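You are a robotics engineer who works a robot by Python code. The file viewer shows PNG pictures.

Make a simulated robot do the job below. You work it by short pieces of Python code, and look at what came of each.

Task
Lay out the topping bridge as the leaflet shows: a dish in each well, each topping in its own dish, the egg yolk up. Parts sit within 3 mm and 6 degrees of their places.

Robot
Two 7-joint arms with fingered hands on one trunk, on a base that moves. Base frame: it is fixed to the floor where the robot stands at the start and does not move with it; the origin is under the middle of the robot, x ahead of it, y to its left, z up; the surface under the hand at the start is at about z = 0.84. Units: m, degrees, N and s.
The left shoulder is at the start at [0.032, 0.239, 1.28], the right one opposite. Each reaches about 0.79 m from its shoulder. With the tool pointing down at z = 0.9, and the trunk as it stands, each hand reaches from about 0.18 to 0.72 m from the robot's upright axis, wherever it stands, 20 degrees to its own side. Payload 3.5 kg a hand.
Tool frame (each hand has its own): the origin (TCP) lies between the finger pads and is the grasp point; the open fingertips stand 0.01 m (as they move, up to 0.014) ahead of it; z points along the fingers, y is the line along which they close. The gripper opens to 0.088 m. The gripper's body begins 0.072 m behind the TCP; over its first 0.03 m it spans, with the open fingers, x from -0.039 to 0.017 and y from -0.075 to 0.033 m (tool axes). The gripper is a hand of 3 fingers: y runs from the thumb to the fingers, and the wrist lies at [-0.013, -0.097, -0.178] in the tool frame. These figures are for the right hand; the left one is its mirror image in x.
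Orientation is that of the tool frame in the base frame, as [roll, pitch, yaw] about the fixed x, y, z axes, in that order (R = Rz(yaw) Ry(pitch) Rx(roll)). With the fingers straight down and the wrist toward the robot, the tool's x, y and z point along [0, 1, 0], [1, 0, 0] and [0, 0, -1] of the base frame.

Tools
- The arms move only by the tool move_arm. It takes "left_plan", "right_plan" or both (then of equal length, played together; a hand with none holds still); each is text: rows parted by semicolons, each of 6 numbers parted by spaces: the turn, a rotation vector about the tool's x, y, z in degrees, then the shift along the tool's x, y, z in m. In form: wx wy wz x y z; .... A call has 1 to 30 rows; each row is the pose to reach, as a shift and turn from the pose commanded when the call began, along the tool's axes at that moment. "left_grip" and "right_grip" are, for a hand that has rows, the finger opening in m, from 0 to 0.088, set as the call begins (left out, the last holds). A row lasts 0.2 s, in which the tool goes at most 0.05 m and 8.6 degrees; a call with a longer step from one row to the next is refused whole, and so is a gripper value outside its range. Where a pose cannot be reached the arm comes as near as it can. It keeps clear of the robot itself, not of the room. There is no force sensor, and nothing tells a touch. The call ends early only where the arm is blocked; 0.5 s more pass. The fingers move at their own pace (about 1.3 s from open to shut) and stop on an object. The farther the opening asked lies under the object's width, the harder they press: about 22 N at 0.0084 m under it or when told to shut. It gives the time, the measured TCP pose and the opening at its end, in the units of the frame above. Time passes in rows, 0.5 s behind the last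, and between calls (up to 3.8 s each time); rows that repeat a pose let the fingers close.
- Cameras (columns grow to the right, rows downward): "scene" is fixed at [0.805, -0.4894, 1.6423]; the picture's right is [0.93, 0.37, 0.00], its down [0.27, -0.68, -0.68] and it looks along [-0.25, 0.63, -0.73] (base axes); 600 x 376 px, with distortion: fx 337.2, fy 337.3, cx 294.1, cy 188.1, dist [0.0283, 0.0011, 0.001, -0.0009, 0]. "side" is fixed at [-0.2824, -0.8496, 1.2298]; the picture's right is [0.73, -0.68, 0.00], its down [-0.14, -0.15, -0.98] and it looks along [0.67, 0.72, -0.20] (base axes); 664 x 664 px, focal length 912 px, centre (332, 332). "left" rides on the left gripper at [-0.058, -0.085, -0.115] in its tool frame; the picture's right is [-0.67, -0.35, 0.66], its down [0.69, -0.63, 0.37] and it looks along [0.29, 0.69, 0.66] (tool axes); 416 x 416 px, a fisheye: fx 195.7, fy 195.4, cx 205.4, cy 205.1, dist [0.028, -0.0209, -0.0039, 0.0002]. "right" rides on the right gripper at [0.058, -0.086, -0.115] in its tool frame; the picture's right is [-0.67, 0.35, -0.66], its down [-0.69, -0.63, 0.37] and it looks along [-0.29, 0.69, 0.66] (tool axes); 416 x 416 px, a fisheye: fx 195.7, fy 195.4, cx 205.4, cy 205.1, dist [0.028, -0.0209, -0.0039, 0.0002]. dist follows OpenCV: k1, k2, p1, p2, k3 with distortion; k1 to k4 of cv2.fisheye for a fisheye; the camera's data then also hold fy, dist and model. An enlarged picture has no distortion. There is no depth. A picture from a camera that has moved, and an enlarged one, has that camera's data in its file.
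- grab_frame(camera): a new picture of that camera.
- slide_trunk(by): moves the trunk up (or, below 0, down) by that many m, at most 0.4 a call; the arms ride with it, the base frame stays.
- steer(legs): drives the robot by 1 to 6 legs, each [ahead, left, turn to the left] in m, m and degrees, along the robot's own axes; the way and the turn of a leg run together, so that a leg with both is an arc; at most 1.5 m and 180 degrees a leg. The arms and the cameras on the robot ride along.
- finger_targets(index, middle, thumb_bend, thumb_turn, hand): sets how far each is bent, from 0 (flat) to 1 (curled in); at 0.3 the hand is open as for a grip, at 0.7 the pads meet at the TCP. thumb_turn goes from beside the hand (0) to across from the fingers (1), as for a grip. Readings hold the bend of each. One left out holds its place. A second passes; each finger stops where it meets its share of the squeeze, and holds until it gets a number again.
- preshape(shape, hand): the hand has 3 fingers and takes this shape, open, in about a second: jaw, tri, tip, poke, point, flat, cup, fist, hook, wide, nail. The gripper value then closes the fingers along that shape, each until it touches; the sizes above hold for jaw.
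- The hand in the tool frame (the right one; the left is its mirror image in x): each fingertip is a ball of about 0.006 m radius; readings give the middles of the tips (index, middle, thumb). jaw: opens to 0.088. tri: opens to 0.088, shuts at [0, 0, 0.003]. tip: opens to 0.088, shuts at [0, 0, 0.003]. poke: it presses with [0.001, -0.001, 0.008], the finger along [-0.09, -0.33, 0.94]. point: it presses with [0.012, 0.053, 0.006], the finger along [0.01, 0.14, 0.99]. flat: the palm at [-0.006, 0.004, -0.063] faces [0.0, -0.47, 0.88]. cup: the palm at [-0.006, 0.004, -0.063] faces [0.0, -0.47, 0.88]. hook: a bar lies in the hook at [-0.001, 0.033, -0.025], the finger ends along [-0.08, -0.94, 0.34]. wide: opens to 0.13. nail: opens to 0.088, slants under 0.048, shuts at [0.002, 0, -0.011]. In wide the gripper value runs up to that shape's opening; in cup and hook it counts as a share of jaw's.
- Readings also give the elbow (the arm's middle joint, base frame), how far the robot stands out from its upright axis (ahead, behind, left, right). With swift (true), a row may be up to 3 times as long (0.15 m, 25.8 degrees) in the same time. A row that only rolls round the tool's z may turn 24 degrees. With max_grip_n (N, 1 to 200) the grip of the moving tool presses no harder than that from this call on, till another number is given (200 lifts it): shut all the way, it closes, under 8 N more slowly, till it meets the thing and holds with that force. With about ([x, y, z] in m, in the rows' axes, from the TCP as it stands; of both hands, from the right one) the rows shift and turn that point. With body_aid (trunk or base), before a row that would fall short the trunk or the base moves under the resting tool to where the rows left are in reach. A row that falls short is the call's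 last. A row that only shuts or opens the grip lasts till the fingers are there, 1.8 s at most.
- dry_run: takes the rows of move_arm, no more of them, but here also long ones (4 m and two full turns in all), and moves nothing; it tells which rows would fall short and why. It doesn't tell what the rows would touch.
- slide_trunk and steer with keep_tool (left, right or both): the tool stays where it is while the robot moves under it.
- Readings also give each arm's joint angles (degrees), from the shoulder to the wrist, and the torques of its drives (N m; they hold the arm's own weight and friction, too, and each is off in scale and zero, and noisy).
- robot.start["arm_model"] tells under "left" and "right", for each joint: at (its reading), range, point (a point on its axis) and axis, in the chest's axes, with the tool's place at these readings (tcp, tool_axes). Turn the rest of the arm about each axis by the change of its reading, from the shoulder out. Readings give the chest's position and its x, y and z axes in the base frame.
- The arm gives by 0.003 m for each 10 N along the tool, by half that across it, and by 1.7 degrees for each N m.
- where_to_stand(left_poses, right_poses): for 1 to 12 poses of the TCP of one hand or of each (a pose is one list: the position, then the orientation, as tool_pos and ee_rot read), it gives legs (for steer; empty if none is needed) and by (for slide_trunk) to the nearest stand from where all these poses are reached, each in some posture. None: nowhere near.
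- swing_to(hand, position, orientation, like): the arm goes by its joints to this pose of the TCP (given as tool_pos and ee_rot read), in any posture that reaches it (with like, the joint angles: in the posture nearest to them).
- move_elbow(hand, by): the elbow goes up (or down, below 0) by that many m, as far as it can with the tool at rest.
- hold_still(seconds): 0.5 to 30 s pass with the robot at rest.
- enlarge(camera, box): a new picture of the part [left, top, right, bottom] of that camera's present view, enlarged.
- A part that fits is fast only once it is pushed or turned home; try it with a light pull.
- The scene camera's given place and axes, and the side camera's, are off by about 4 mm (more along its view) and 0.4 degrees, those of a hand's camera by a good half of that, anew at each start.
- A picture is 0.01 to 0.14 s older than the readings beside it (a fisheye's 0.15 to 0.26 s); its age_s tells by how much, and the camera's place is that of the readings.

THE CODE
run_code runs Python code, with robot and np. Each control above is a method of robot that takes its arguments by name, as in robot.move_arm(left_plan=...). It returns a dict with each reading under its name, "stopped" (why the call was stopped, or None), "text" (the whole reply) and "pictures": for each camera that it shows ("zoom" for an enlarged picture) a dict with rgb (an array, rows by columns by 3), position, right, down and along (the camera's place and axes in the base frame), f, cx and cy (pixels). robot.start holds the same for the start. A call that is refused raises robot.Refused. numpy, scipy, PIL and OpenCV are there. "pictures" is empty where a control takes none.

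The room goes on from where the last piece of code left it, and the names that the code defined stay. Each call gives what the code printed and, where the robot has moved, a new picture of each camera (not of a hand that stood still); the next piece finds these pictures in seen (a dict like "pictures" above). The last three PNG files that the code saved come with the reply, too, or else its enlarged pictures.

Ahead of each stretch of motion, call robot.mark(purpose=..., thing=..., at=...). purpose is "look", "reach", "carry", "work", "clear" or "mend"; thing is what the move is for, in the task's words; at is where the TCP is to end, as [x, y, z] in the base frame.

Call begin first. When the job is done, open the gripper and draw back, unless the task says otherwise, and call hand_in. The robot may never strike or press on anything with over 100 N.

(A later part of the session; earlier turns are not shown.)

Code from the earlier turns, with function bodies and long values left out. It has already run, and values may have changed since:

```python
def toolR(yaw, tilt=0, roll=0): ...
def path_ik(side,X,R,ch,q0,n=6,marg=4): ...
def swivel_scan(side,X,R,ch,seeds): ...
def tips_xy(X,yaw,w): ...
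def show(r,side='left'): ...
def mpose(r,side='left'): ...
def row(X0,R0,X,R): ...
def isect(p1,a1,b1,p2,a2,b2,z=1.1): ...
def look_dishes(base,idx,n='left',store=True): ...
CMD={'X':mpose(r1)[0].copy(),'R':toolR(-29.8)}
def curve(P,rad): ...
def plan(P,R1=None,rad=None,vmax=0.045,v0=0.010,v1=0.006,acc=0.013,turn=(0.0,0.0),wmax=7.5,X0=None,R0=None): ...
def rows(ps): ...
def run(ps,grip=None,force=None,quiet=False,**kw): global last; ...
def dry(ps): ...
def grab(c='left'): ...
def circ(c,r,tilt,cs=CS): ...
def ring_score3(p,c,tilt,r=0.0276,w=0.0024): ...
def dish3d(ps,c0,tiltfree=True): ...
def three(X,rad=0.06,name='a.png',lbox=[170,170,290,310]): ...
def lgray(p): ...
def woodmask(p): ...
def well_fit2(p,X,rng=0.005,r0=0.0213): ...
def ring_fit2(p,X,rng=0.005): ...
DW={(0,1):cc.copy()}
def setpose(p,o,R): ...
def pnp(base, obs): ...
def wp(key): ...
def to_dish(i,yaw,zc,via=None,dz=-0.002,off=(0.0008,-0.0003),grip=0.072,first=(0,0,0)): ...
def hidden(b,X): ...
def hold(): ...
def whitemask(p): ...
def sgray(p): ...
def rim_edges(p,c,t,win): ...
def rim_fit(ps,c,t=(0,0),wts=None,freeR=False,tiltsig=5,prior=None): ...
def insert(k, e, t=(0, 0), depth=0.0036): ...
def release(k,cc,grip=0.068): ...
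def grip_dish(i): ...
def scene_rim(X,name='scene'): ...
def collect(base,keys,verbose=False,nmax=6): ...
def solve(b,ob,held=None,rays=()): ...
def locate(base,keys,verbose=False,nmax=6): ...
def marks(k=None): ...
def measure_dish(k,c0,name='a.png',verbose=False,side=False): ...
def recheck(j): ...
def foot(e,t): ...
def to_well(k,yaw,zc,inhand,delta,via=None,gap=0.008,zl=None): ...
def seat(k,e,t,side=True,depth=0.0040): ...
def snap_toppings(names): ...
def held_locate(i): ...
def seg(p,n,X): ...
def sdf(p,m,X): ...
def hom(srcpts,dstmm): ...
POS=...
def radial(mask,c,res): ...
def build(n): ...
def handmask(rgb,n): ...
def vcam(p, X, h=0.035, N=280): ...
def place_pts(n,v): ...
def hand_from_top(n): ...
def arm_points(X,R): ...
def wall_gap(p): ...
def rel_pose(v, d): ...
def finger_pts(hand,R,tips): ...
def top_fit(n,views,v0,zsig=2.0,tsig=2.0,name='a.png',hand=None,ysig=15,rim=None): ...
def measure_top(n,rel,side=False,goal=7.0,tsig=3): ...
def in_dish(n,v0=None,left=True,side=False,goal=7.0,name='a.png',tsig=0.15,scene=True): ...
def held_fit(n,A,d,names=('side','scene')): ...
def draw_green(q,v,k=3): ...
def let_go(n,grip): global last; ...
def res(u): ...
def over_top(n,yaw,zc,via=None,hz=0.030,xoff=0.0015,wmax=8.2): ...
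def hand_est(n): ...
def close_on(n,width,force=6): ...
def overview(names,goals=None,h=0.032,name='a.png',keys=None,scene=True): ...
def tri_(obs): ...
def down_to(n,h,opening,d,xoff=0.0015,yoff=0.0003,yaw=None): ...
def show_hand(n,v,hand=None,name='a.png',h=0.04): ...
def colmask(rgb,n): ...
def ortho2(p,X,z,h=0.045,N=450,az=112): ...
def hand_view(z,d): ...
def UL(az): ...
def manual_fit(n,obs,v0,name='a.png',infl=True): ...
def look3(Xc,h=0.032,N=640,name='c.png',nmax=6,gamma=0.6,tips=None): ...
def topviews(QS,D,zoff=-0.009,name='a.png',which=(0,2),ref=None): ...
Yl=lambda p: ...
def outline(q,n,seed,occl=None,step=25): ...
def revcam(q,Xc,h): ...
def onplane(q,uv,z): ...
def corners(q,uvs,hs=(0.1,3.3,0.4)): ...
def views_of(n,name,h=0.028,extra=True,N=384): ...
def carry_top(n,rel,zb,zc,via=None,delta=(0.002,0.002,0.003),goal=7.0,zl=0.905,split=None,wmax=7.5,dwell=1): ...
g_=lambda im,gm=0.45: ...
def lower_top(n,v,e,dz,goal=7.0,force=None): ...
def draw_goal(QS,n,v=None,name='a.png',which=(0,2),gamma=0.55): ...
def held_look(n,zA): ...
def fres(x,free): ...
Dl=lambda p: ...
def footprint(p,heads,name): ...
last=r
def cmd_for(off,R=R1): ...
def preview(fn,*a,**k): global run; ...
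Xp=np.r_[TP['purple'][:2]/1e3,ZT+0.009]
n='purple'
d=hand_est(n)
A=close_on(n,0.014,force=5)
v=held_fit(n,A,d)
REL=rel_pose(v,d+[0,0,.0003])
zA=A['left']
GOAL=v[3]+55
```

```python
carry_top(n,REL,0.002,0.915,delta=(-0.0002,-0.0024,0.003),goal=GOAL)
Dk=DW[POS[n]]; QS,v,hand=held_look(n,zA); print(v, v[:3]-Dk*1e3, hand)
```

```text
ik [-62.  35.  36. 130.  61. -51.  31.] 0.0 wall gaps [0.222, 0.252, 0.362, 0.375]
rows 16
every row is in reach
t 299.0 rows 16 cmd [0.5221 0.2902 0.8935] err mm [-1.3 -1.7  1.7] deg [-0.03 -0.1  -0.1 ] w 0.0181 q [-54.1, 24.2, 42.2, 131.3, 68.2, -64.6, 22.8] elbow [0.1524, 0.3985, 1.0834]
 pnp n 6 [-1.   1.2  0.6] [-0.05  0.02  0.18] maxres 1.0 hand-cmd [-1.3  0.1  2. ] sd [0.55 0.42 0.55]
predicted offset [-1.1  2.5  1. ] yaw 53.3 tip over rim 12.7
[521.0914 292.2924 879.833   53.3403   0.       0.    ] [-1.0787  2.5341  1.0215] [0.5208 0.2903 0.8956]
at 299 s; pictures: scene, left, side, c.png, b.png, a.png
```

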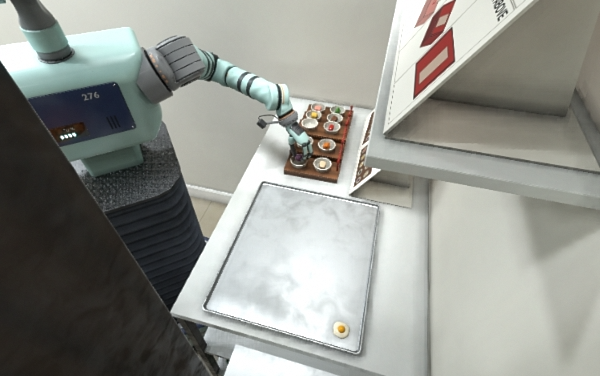

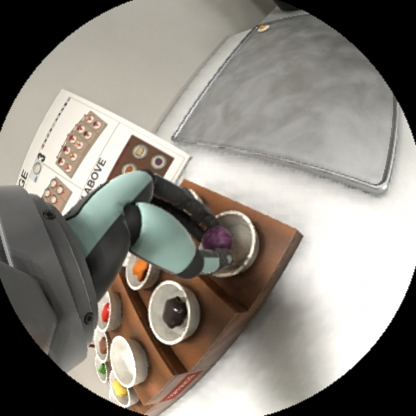

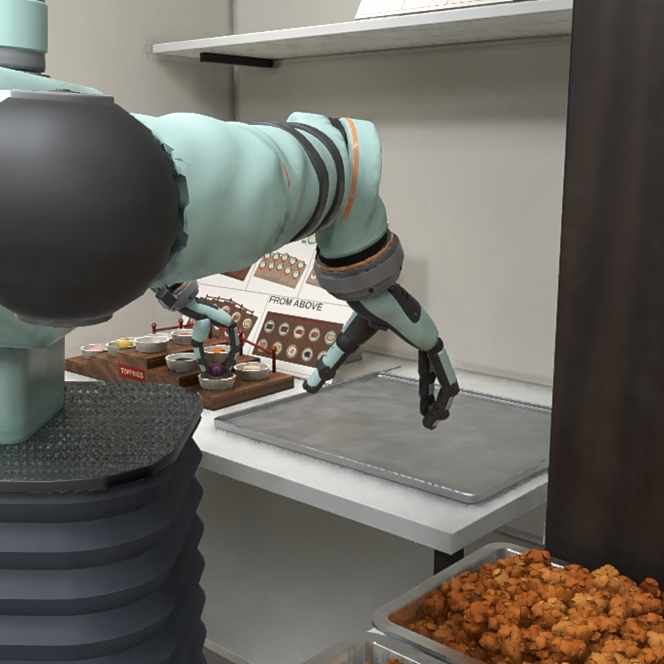

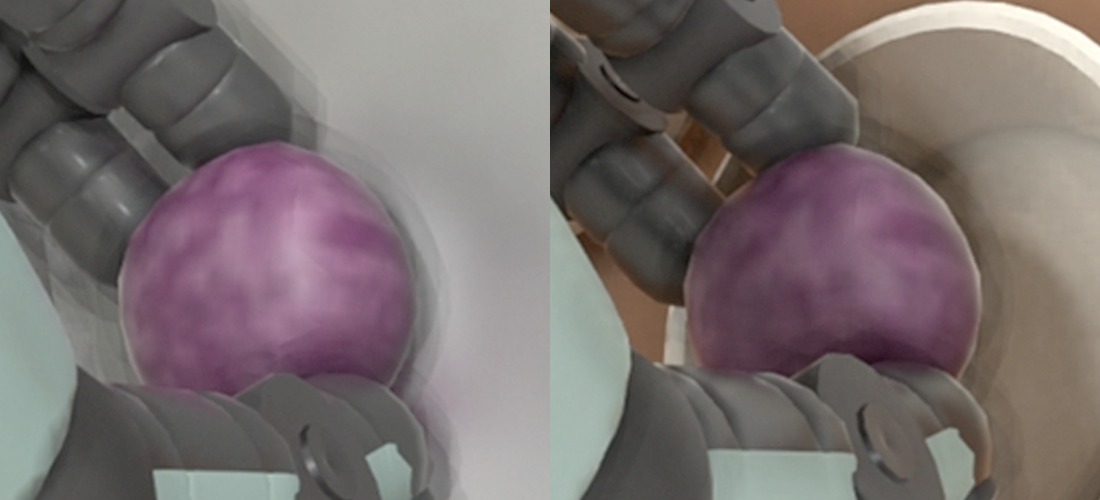

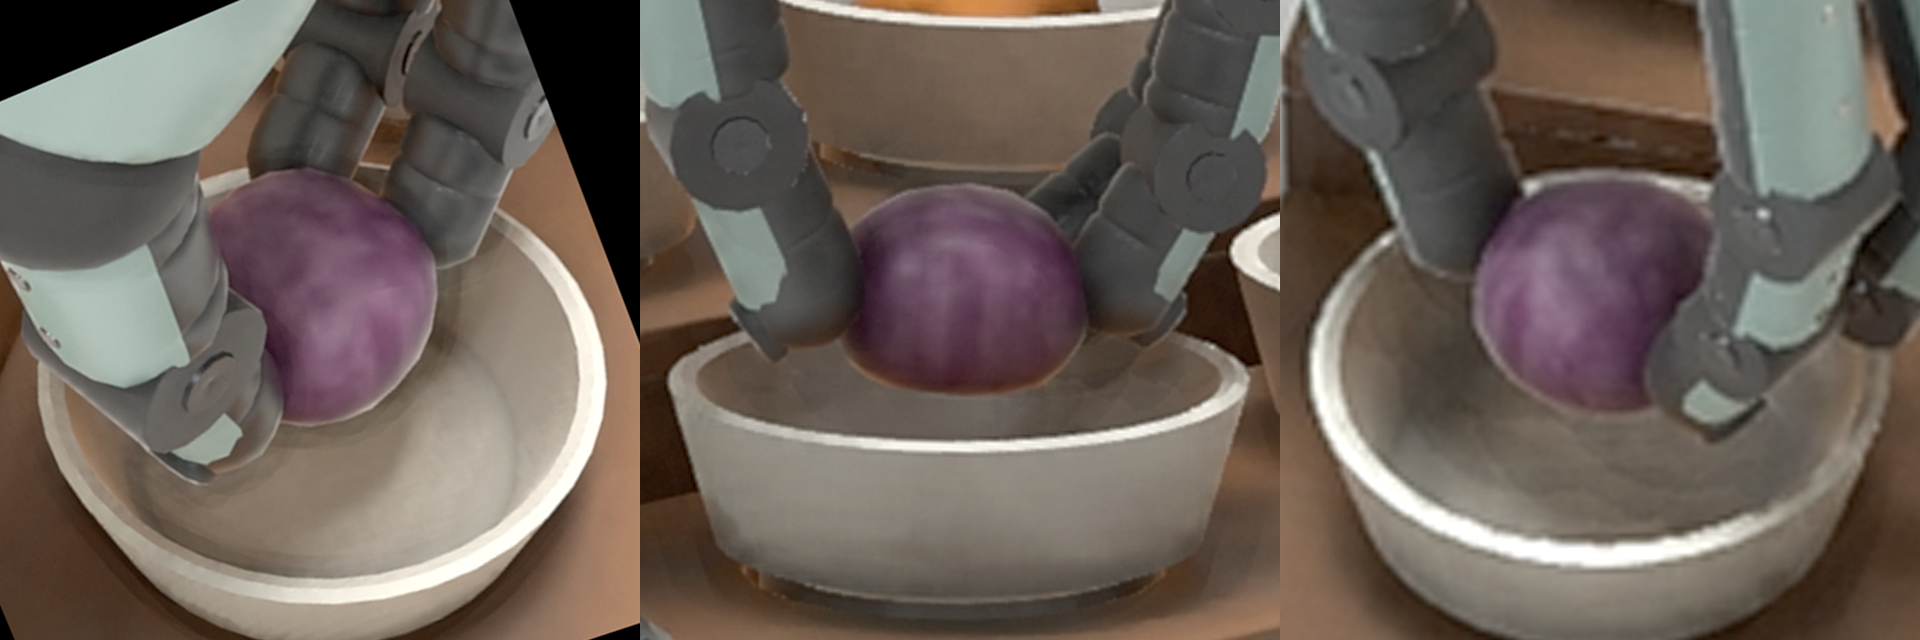

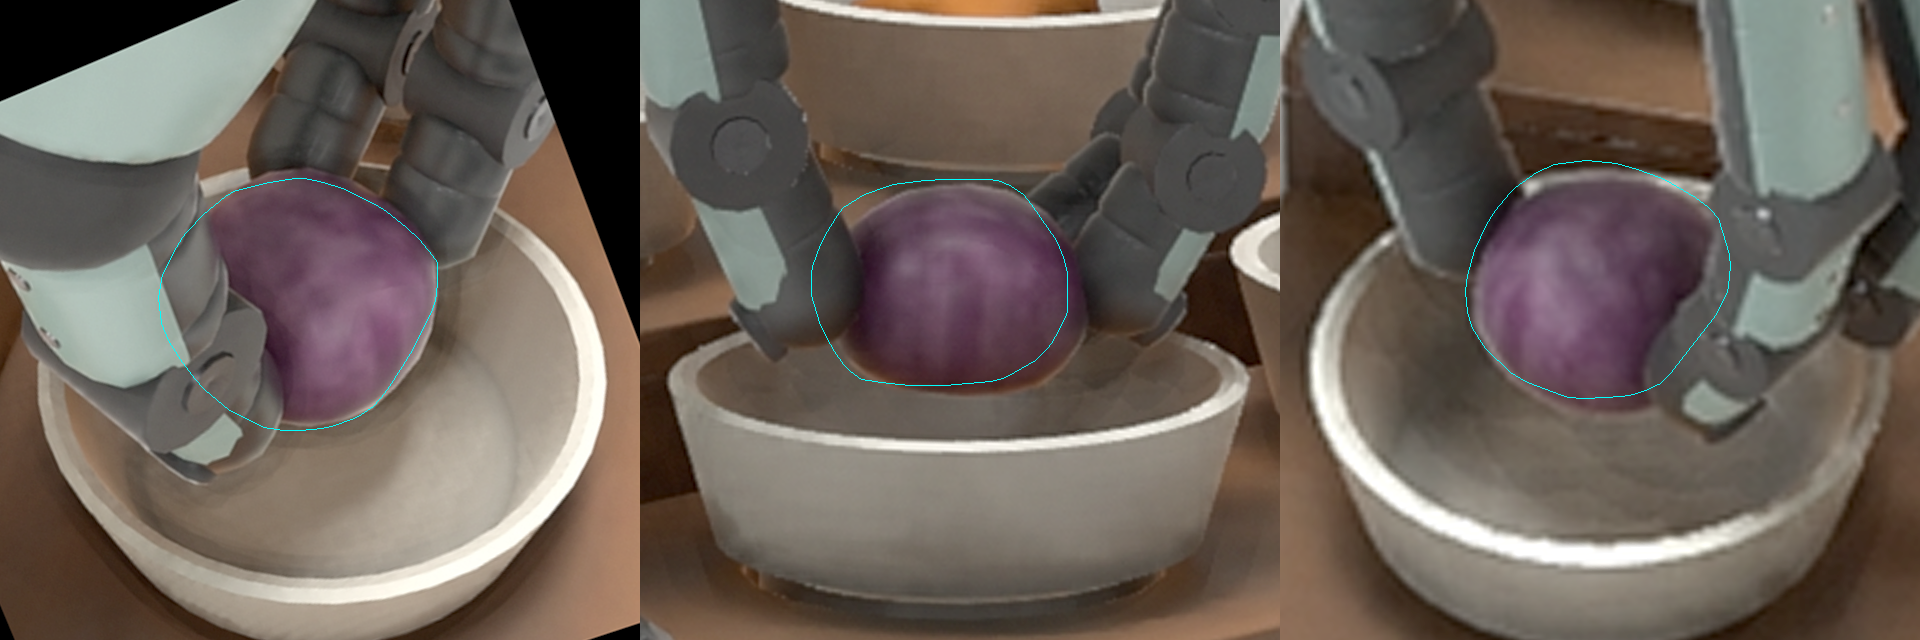

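```python
print(last['left_fingertips'])
v=manual_fit(n,[(QS[0],[(215,198),(255,176),(305,168),(355,182),(400,210),(430,250),(437,290),(428,335),(400,378),(365,408),(320,424),(290,422)]),
 (QS[1],[(225,222),(265,196),(315,184),(365,193),(405,222),(435,262),(447,310),(435,355),(400,385),(340,395),(270,390),(225,372),(203,348)]),
 (QS[2],[(250,192),(215,235),(195,285),(205,345),(245,385),(300,408),(350,413),(330,177),(385,188),(420,212)])],v)
e=v[:3]-Dk*1e3; print(e)
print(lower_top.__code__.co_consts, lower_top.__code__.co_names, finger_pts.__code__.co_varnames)
```

```text
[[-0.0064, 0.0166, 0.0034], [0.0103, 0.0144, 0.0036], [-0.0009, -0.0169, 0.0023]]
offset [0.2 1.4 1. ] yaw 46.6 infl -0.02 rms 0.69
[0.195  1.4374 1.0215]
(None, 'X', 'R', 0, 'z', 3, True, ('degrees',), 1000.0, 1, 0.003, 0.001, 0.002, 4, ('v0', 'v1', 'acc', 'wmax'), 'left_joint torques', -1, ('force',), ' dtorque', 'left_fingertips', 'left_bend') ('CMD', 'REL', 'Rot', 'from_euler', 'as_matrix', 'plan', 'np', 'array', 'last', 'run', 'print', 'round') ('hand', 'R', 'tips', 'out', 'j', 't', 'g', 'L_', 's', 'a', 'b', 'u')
at 299 s; pictures: a.png
```

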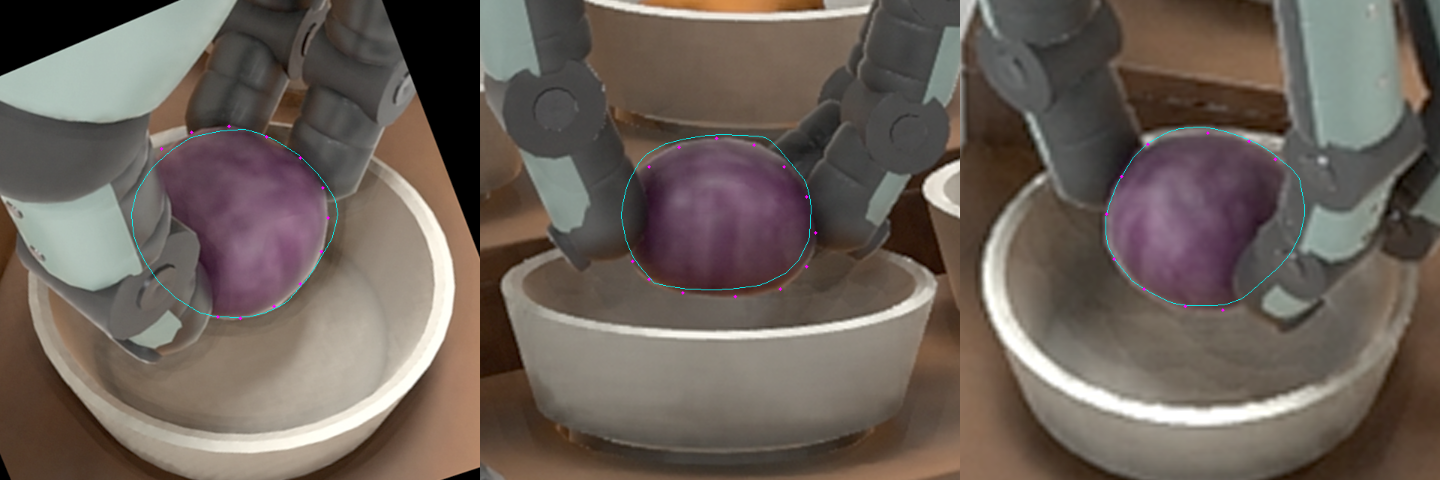

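```python
e=np.array([0.5,1.2,0.3]); v[3]=GOAL
lower_top(n,v,e,0.0058,goal=GOAL,force=2)
QS=look3(Dk-[0,0,0.002],gamma=0.7,name='b.png')
draw_goal(QS,n,v=np.r_[Dk*1e3+[0,0,-5.5],GOAL,0,0],which=(0,1,2))
```

```text
t 299.9 rows 4 cmd [0.5216 0.289  0.8877] err mm [-2.  -2.   1.4] deg [-0.05 -0.19 -0.1 ] w 0.0206 q [-53.4, 23.3, 41.6, 130.9, 67.3, -64.6, 22.1] elbow [0.1517, 0.3942, 1.077]
 dtorque [ 0.3 -0.7 -0.2  0.2 -0.1 -0.2  0. ] [[-0.0055, 0.0154, 0.0035], [0.0093, 0.015, 0.0031], [0.0003, -0.0181, 0.0022]] [0.61, 0.62, 0.6, 1.0]
 pnp n 6 [0.4 1.5 0.5] [-0.19 -0.06  0.16] maxres 1.2 hand-cmd [-0.8 -0.4  3.4] sd [0.59 0.41 0.51]
at 300 s; pictures: scene, left, side, b.png, a.png
```

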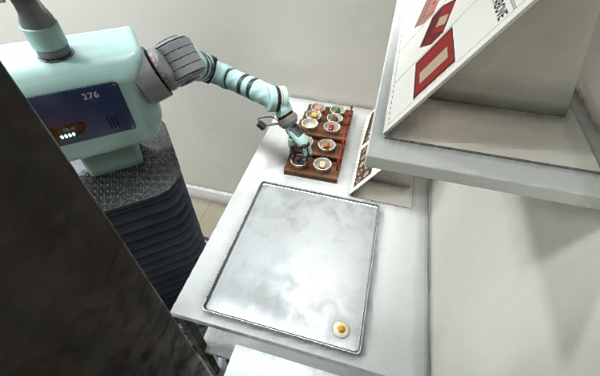

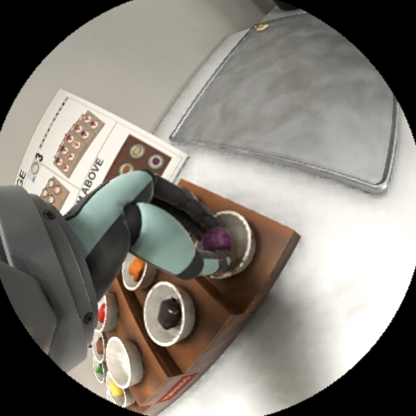

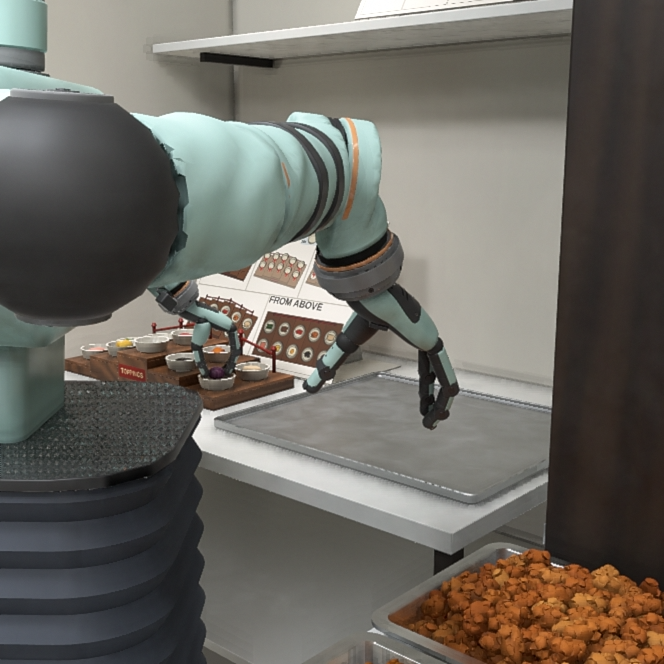

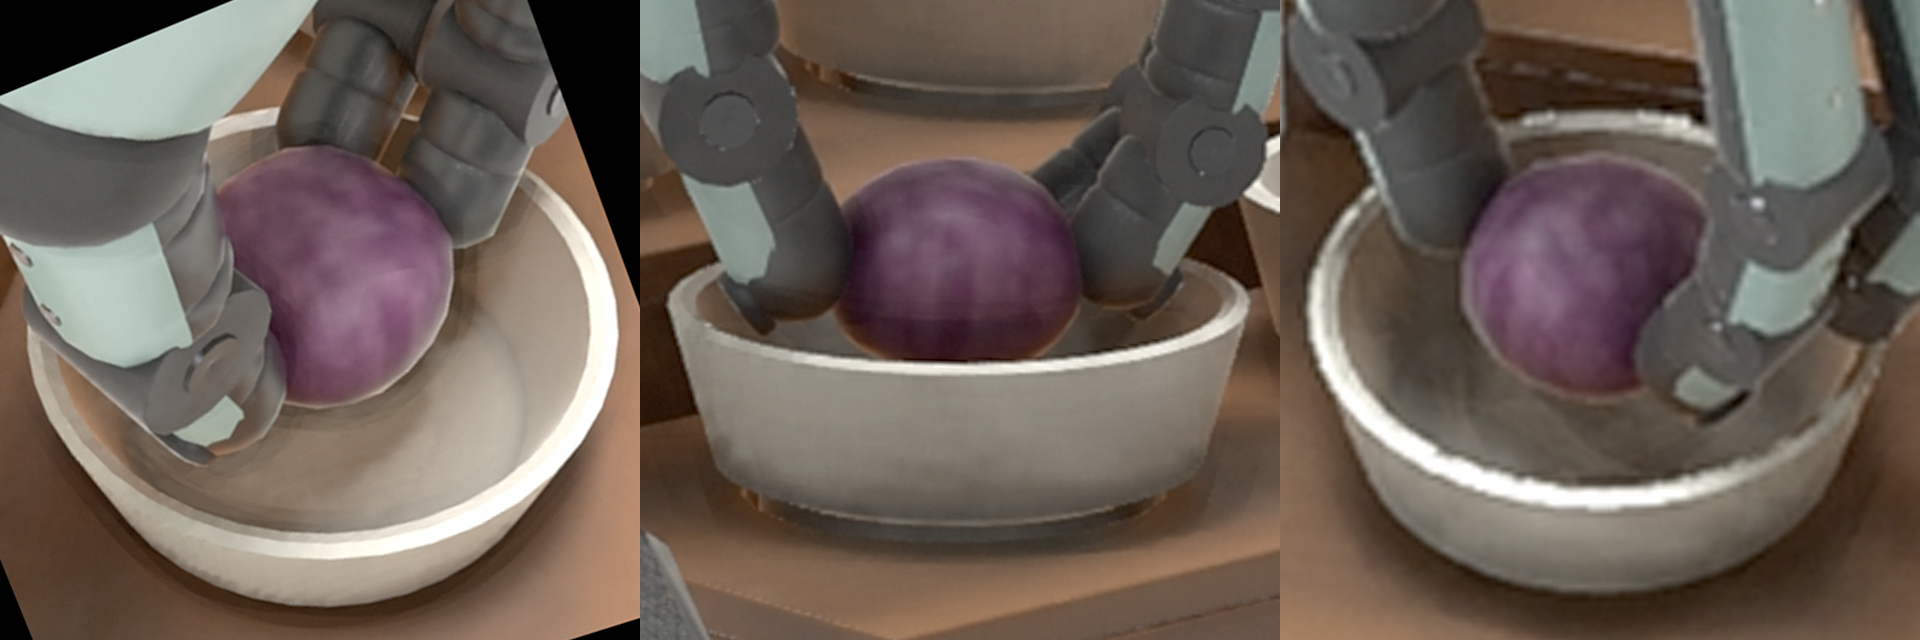

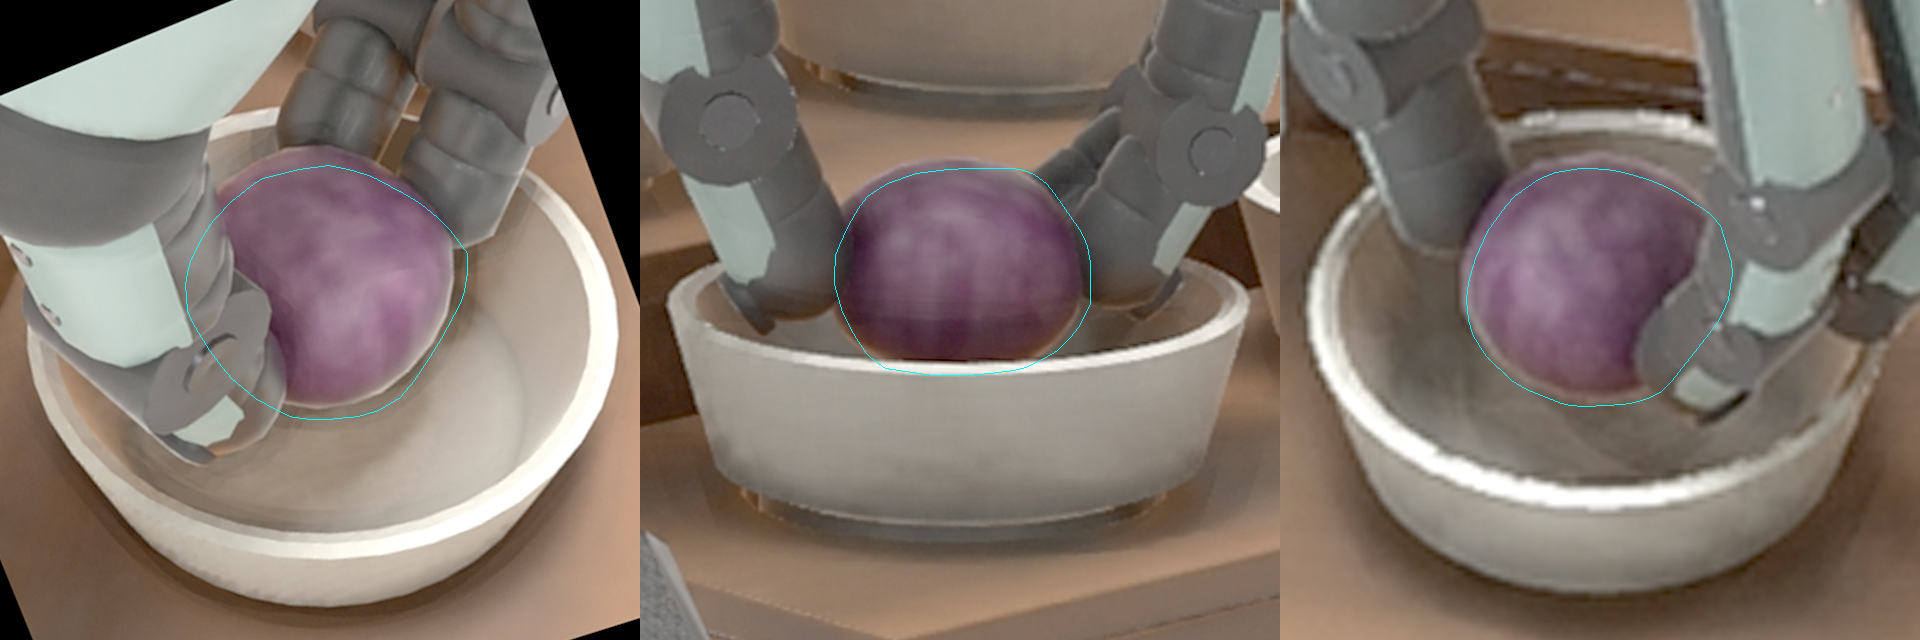

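```python
let_go(n,0.0268)
QS=look3(Dk-[0,0,0.004],gamma=0.7,name='b.png'); draw_goal(QS,n,which=(0,1,2))
```

```text
t 301.1 rows 2 cmd [0.5216 0.289  0.8877] err mm [-2.  -2.1  1.4] deg [-0.03 -0.1  -0.1 ] w 0.0266 q [-53.4, 23.3, 41.6, 130.9, 67.3, -64.6, 22.1] elbow [0.1511, 0.3971, 1.0755]
 tips [[-0.0048, 0.0191, 0.0031], [0.0102, 0.0188, 0.0034], [-0.0001, -0.0204, 0.0017]]
 pnp n 6 [-0.4  0.7 -0.2] [-0.19 -0.06  0.18] maxres 1.1 hand-cmd [-1.5 -1.1  2.9] sd [0.61 0.41 0.52]
at 301 s; pictures: scene, left, side, b.png, a.png
```

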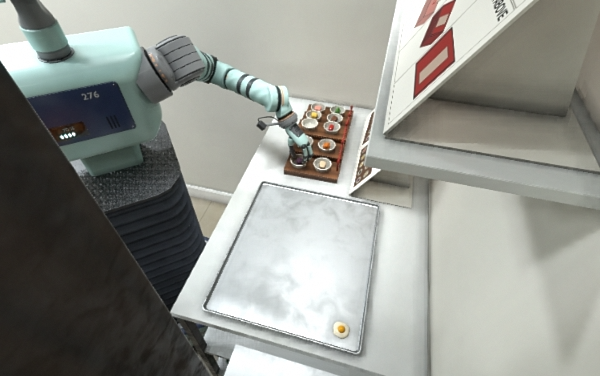

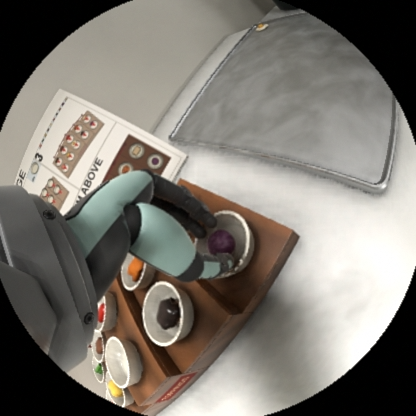

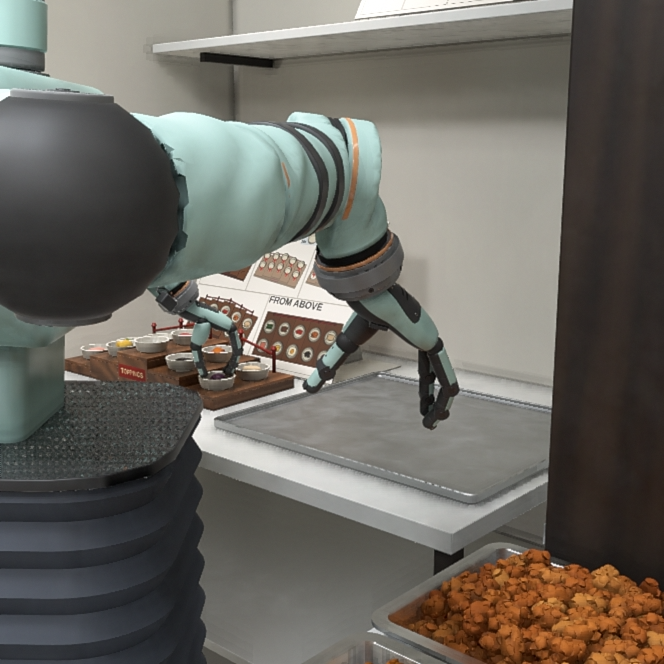

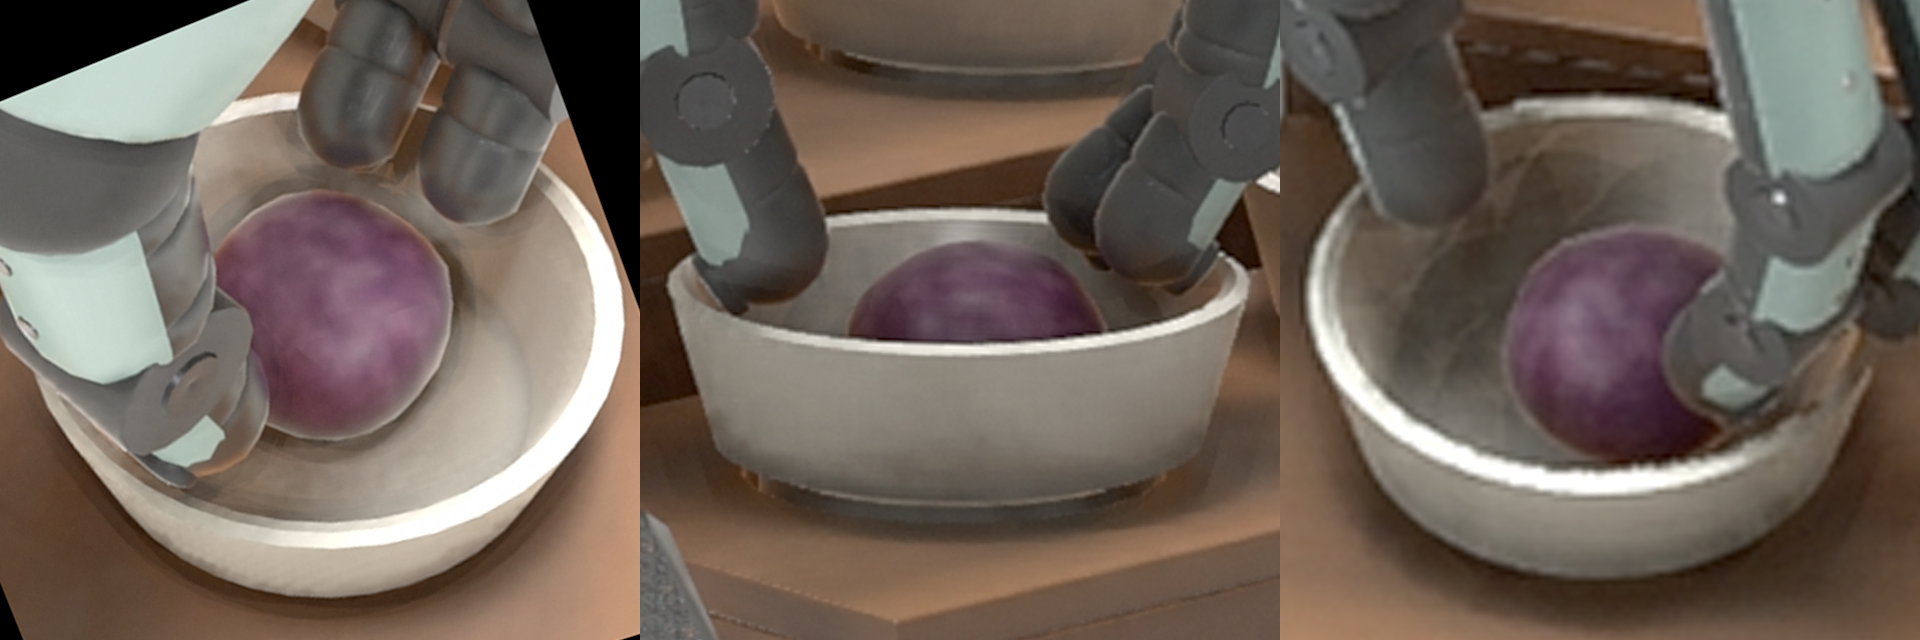

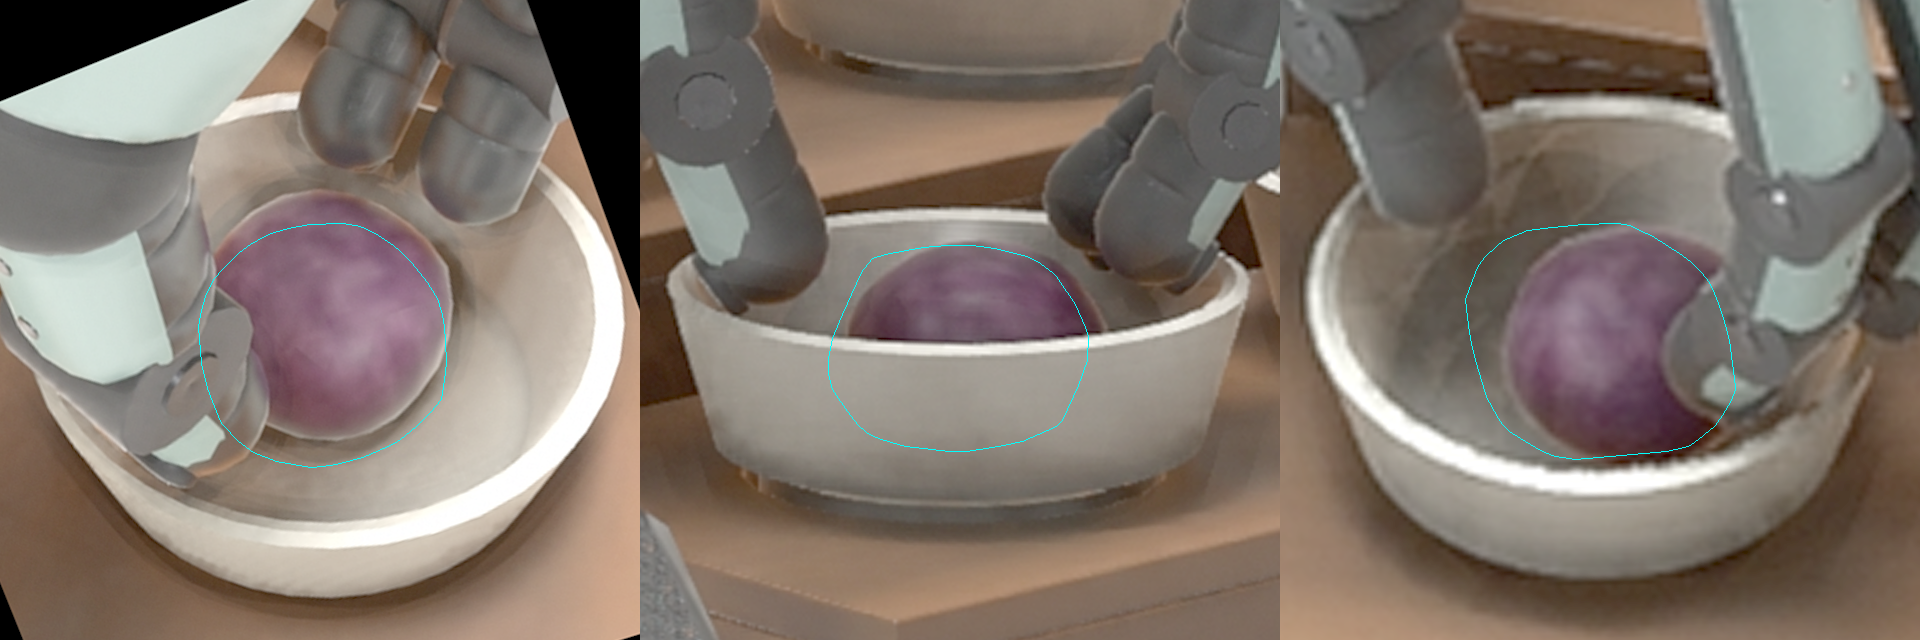

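```python
v0=np.r_[(Dk-[0,0,0.0153])*1e3+[3,1,0],GOAL,0,0]
vv=manual_fit(n,[(QS[0],[(222,245),(260,208),(315,190),(365,197),(410,225),(440,260),(452,305),(443,360),(415,402),(375,430),(330,439),(280,430)]),
 (QS[1],[(210,325),(230,290),(275,257),(335,241),(395,252),(440,290),(462,322)]),
 (QS[2],[(345,228),(290,242),(250,278),(226,340),(235,395),(265,435),(300,455),(400,236),(435,255)])],v0)
e=vv[:3]-Dk*1e3
tips=np.array(last['left_fingertips']); dlt=np.array([-0.0013,-0.0008,0.0027])
print(((CMD['X']+dlt+(CMD['R']@tips.T).T)-Dk)*1e3)
```

```text
offset [  3.5   0.9 -15.3] yaw 29.7 infl 0.1 rms 0.44
[[ 15.3018 -11.1431   8.5222]
 [ 18.8943   3.4234   8.2222]
 [-21.6358   3.6201   9.9222]]
at 301 s; pictures: a.png
```

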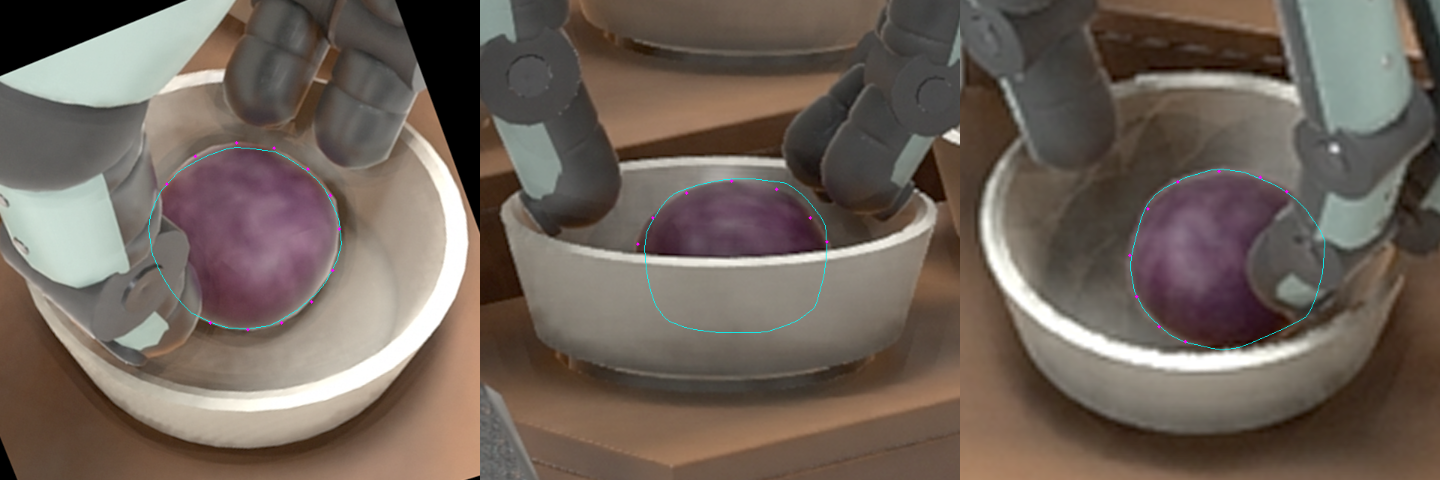

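```python
fm=tips[1]; R1=toolR(-15,-6); Rm=toolR(-15,-4)
def cmd_for(off,R): return Dk+np.array(off)*1e-3-R@fm-dlt
ps=[(cmd_for((18.8,3.4,7.8),Rm),Rm),(cmd_for((18.3,3.2,6.2),R1),R1),(cmd_for((17.0,2.9,5.2),R1),R1),(cmd_for((15.8,2.5,5.2),R1),R1)]
robot.mark(purpose='mend',thing='purple topping',at=[float(x) for x in ps[-1][0]])
run(ps)
QS=look3(Dk-[0,0,0.004],gamma=0.7,name='b.png'); draw_goal(QS,n,which=(0,1,2))
```

```text
t 302.2 rows 4 cmd [0.5189 0.288  0.8867] err mm [-1.9 -1.9  2. ] deg [ 0.03  0.1  -0.2 ] w 0.0272 q [-53.2, 28.8, 40.7, 130.5, 70.0, -71.4, 29.5] elbow [0.1732, 0.4106, 1.0884]
 pnp n 6 [0.8 1.2 0.2] [-0.07 -0.06  0.18] maxres 1.0 hand-cmd [ 0.4 -2.   2.9] sd [0.57 0.41 0.57]
at 302 s; pictures: scene, left, side, b.png, a.png
```

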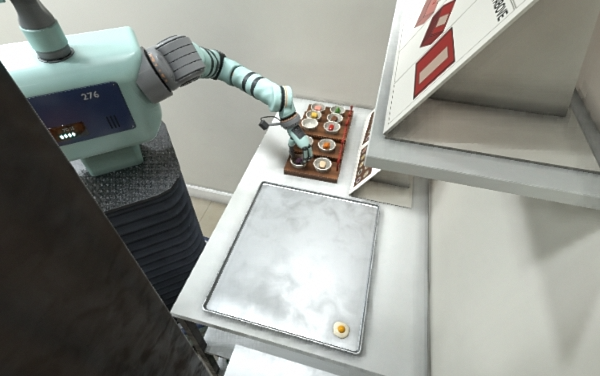

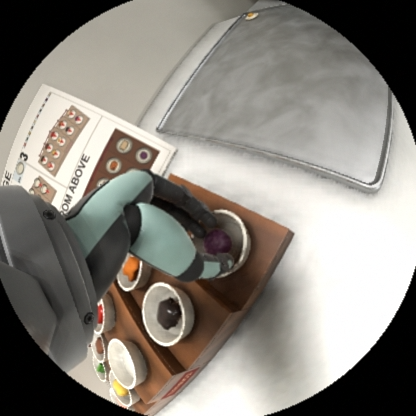

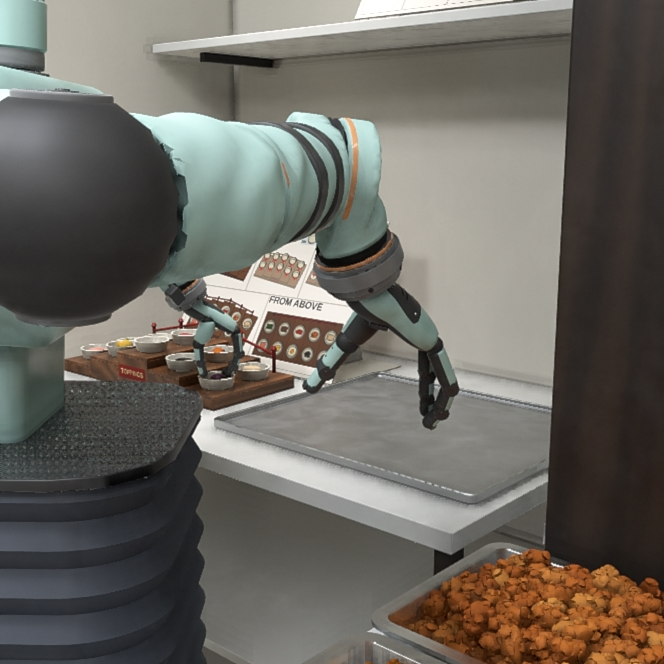

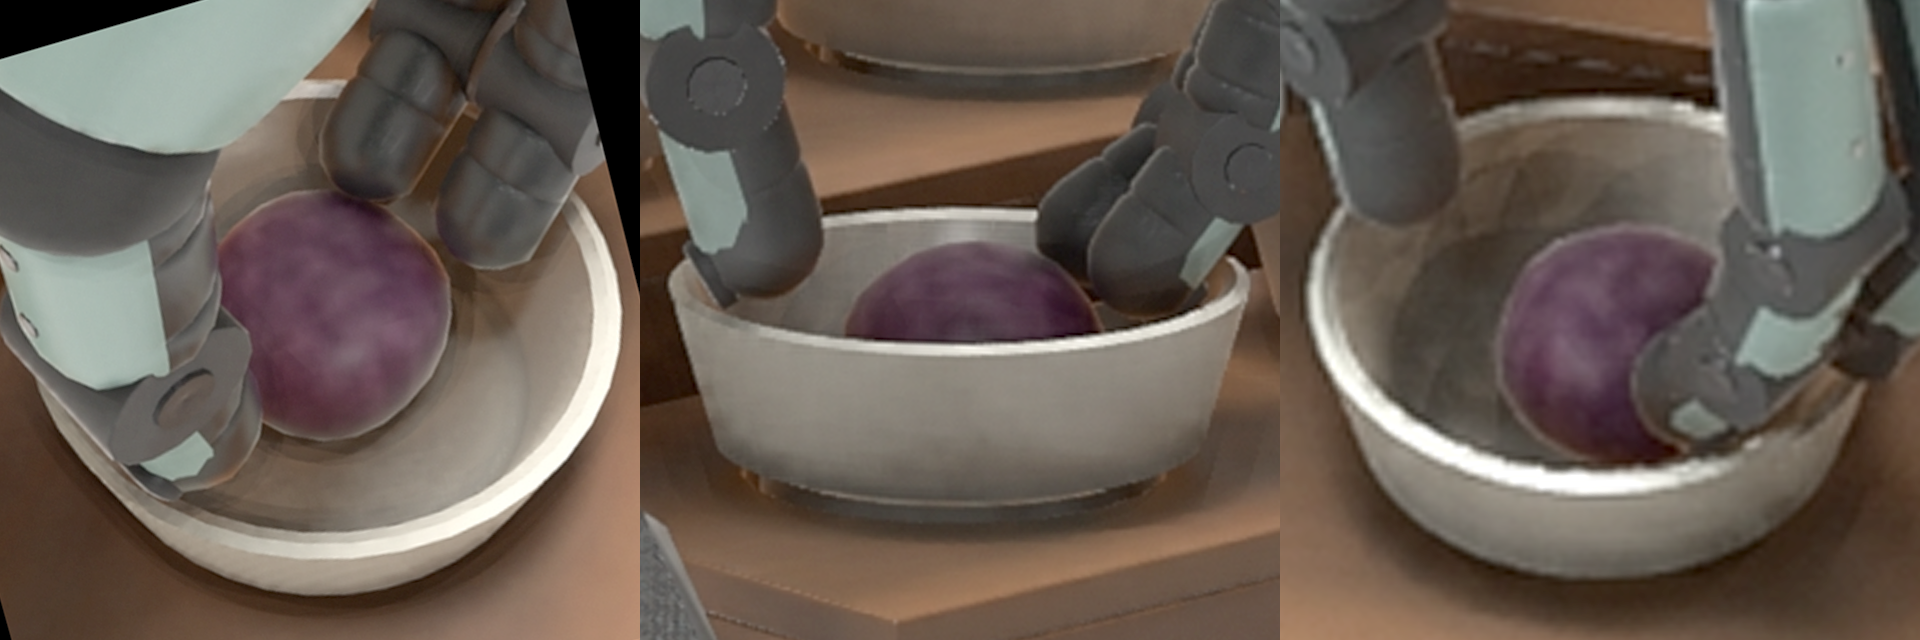

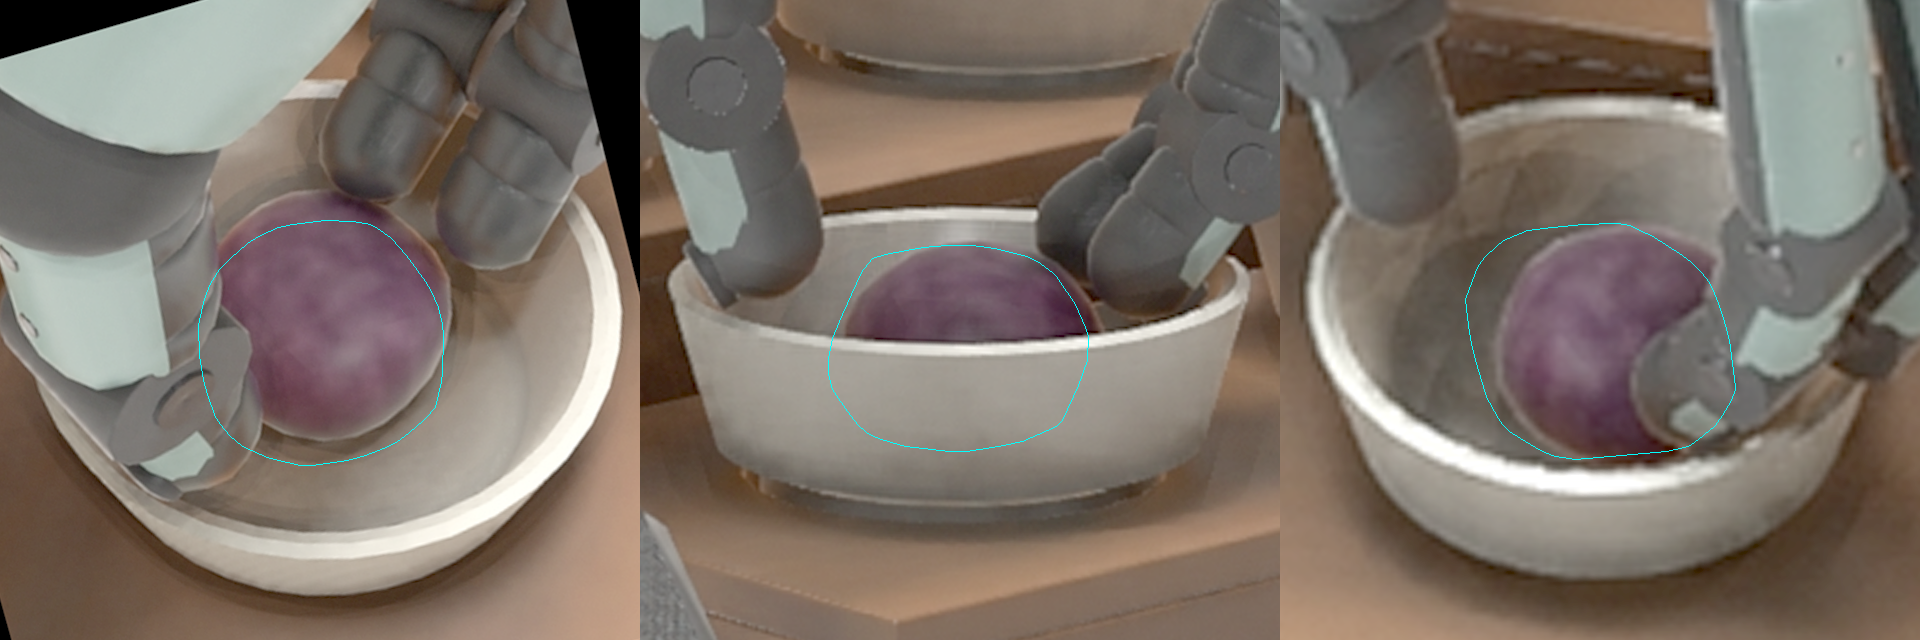

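```python
X=CMD['X'].copy(); R=CMD['R']
ps=[(X+np.array([-0.0015,-0.0004,-0.0004]),R),(X+np.array([-0.003,-0.0009,-0.0005]),R)]
robot.mark(purpose='mend',thing='purple topping',at=[float(x) for x in ps[-1][0]])
run(ps)
QS=look3(Dk-[0,0,0.004],gamma=0.7,name='b.png'); draw_goal(QS,n,which=(0,1,2))
```

```text
t 302.8 rows 2 cmd [0.5159 0.2871 0.8862] err mm [-2.3 -2.5  2.6] deg [ 0.03  0.1  -0.2 ] w 0.0273 q [-53.6, 28.3, 40.5, 131.0, 69.8, -71.3, 29.4] elbow [0.1683, 0.4104, 1.0856]
 pnp n 5 [-0.1  0.6  0.2] [-0.22 -0.1   0.07] maxres 1.0 hand-cmd [-1.1 -1.6  2.6] sd [0.69 0.6  0.68]
at 303 s; pictures: scene, left, side, b.png, a.png
```

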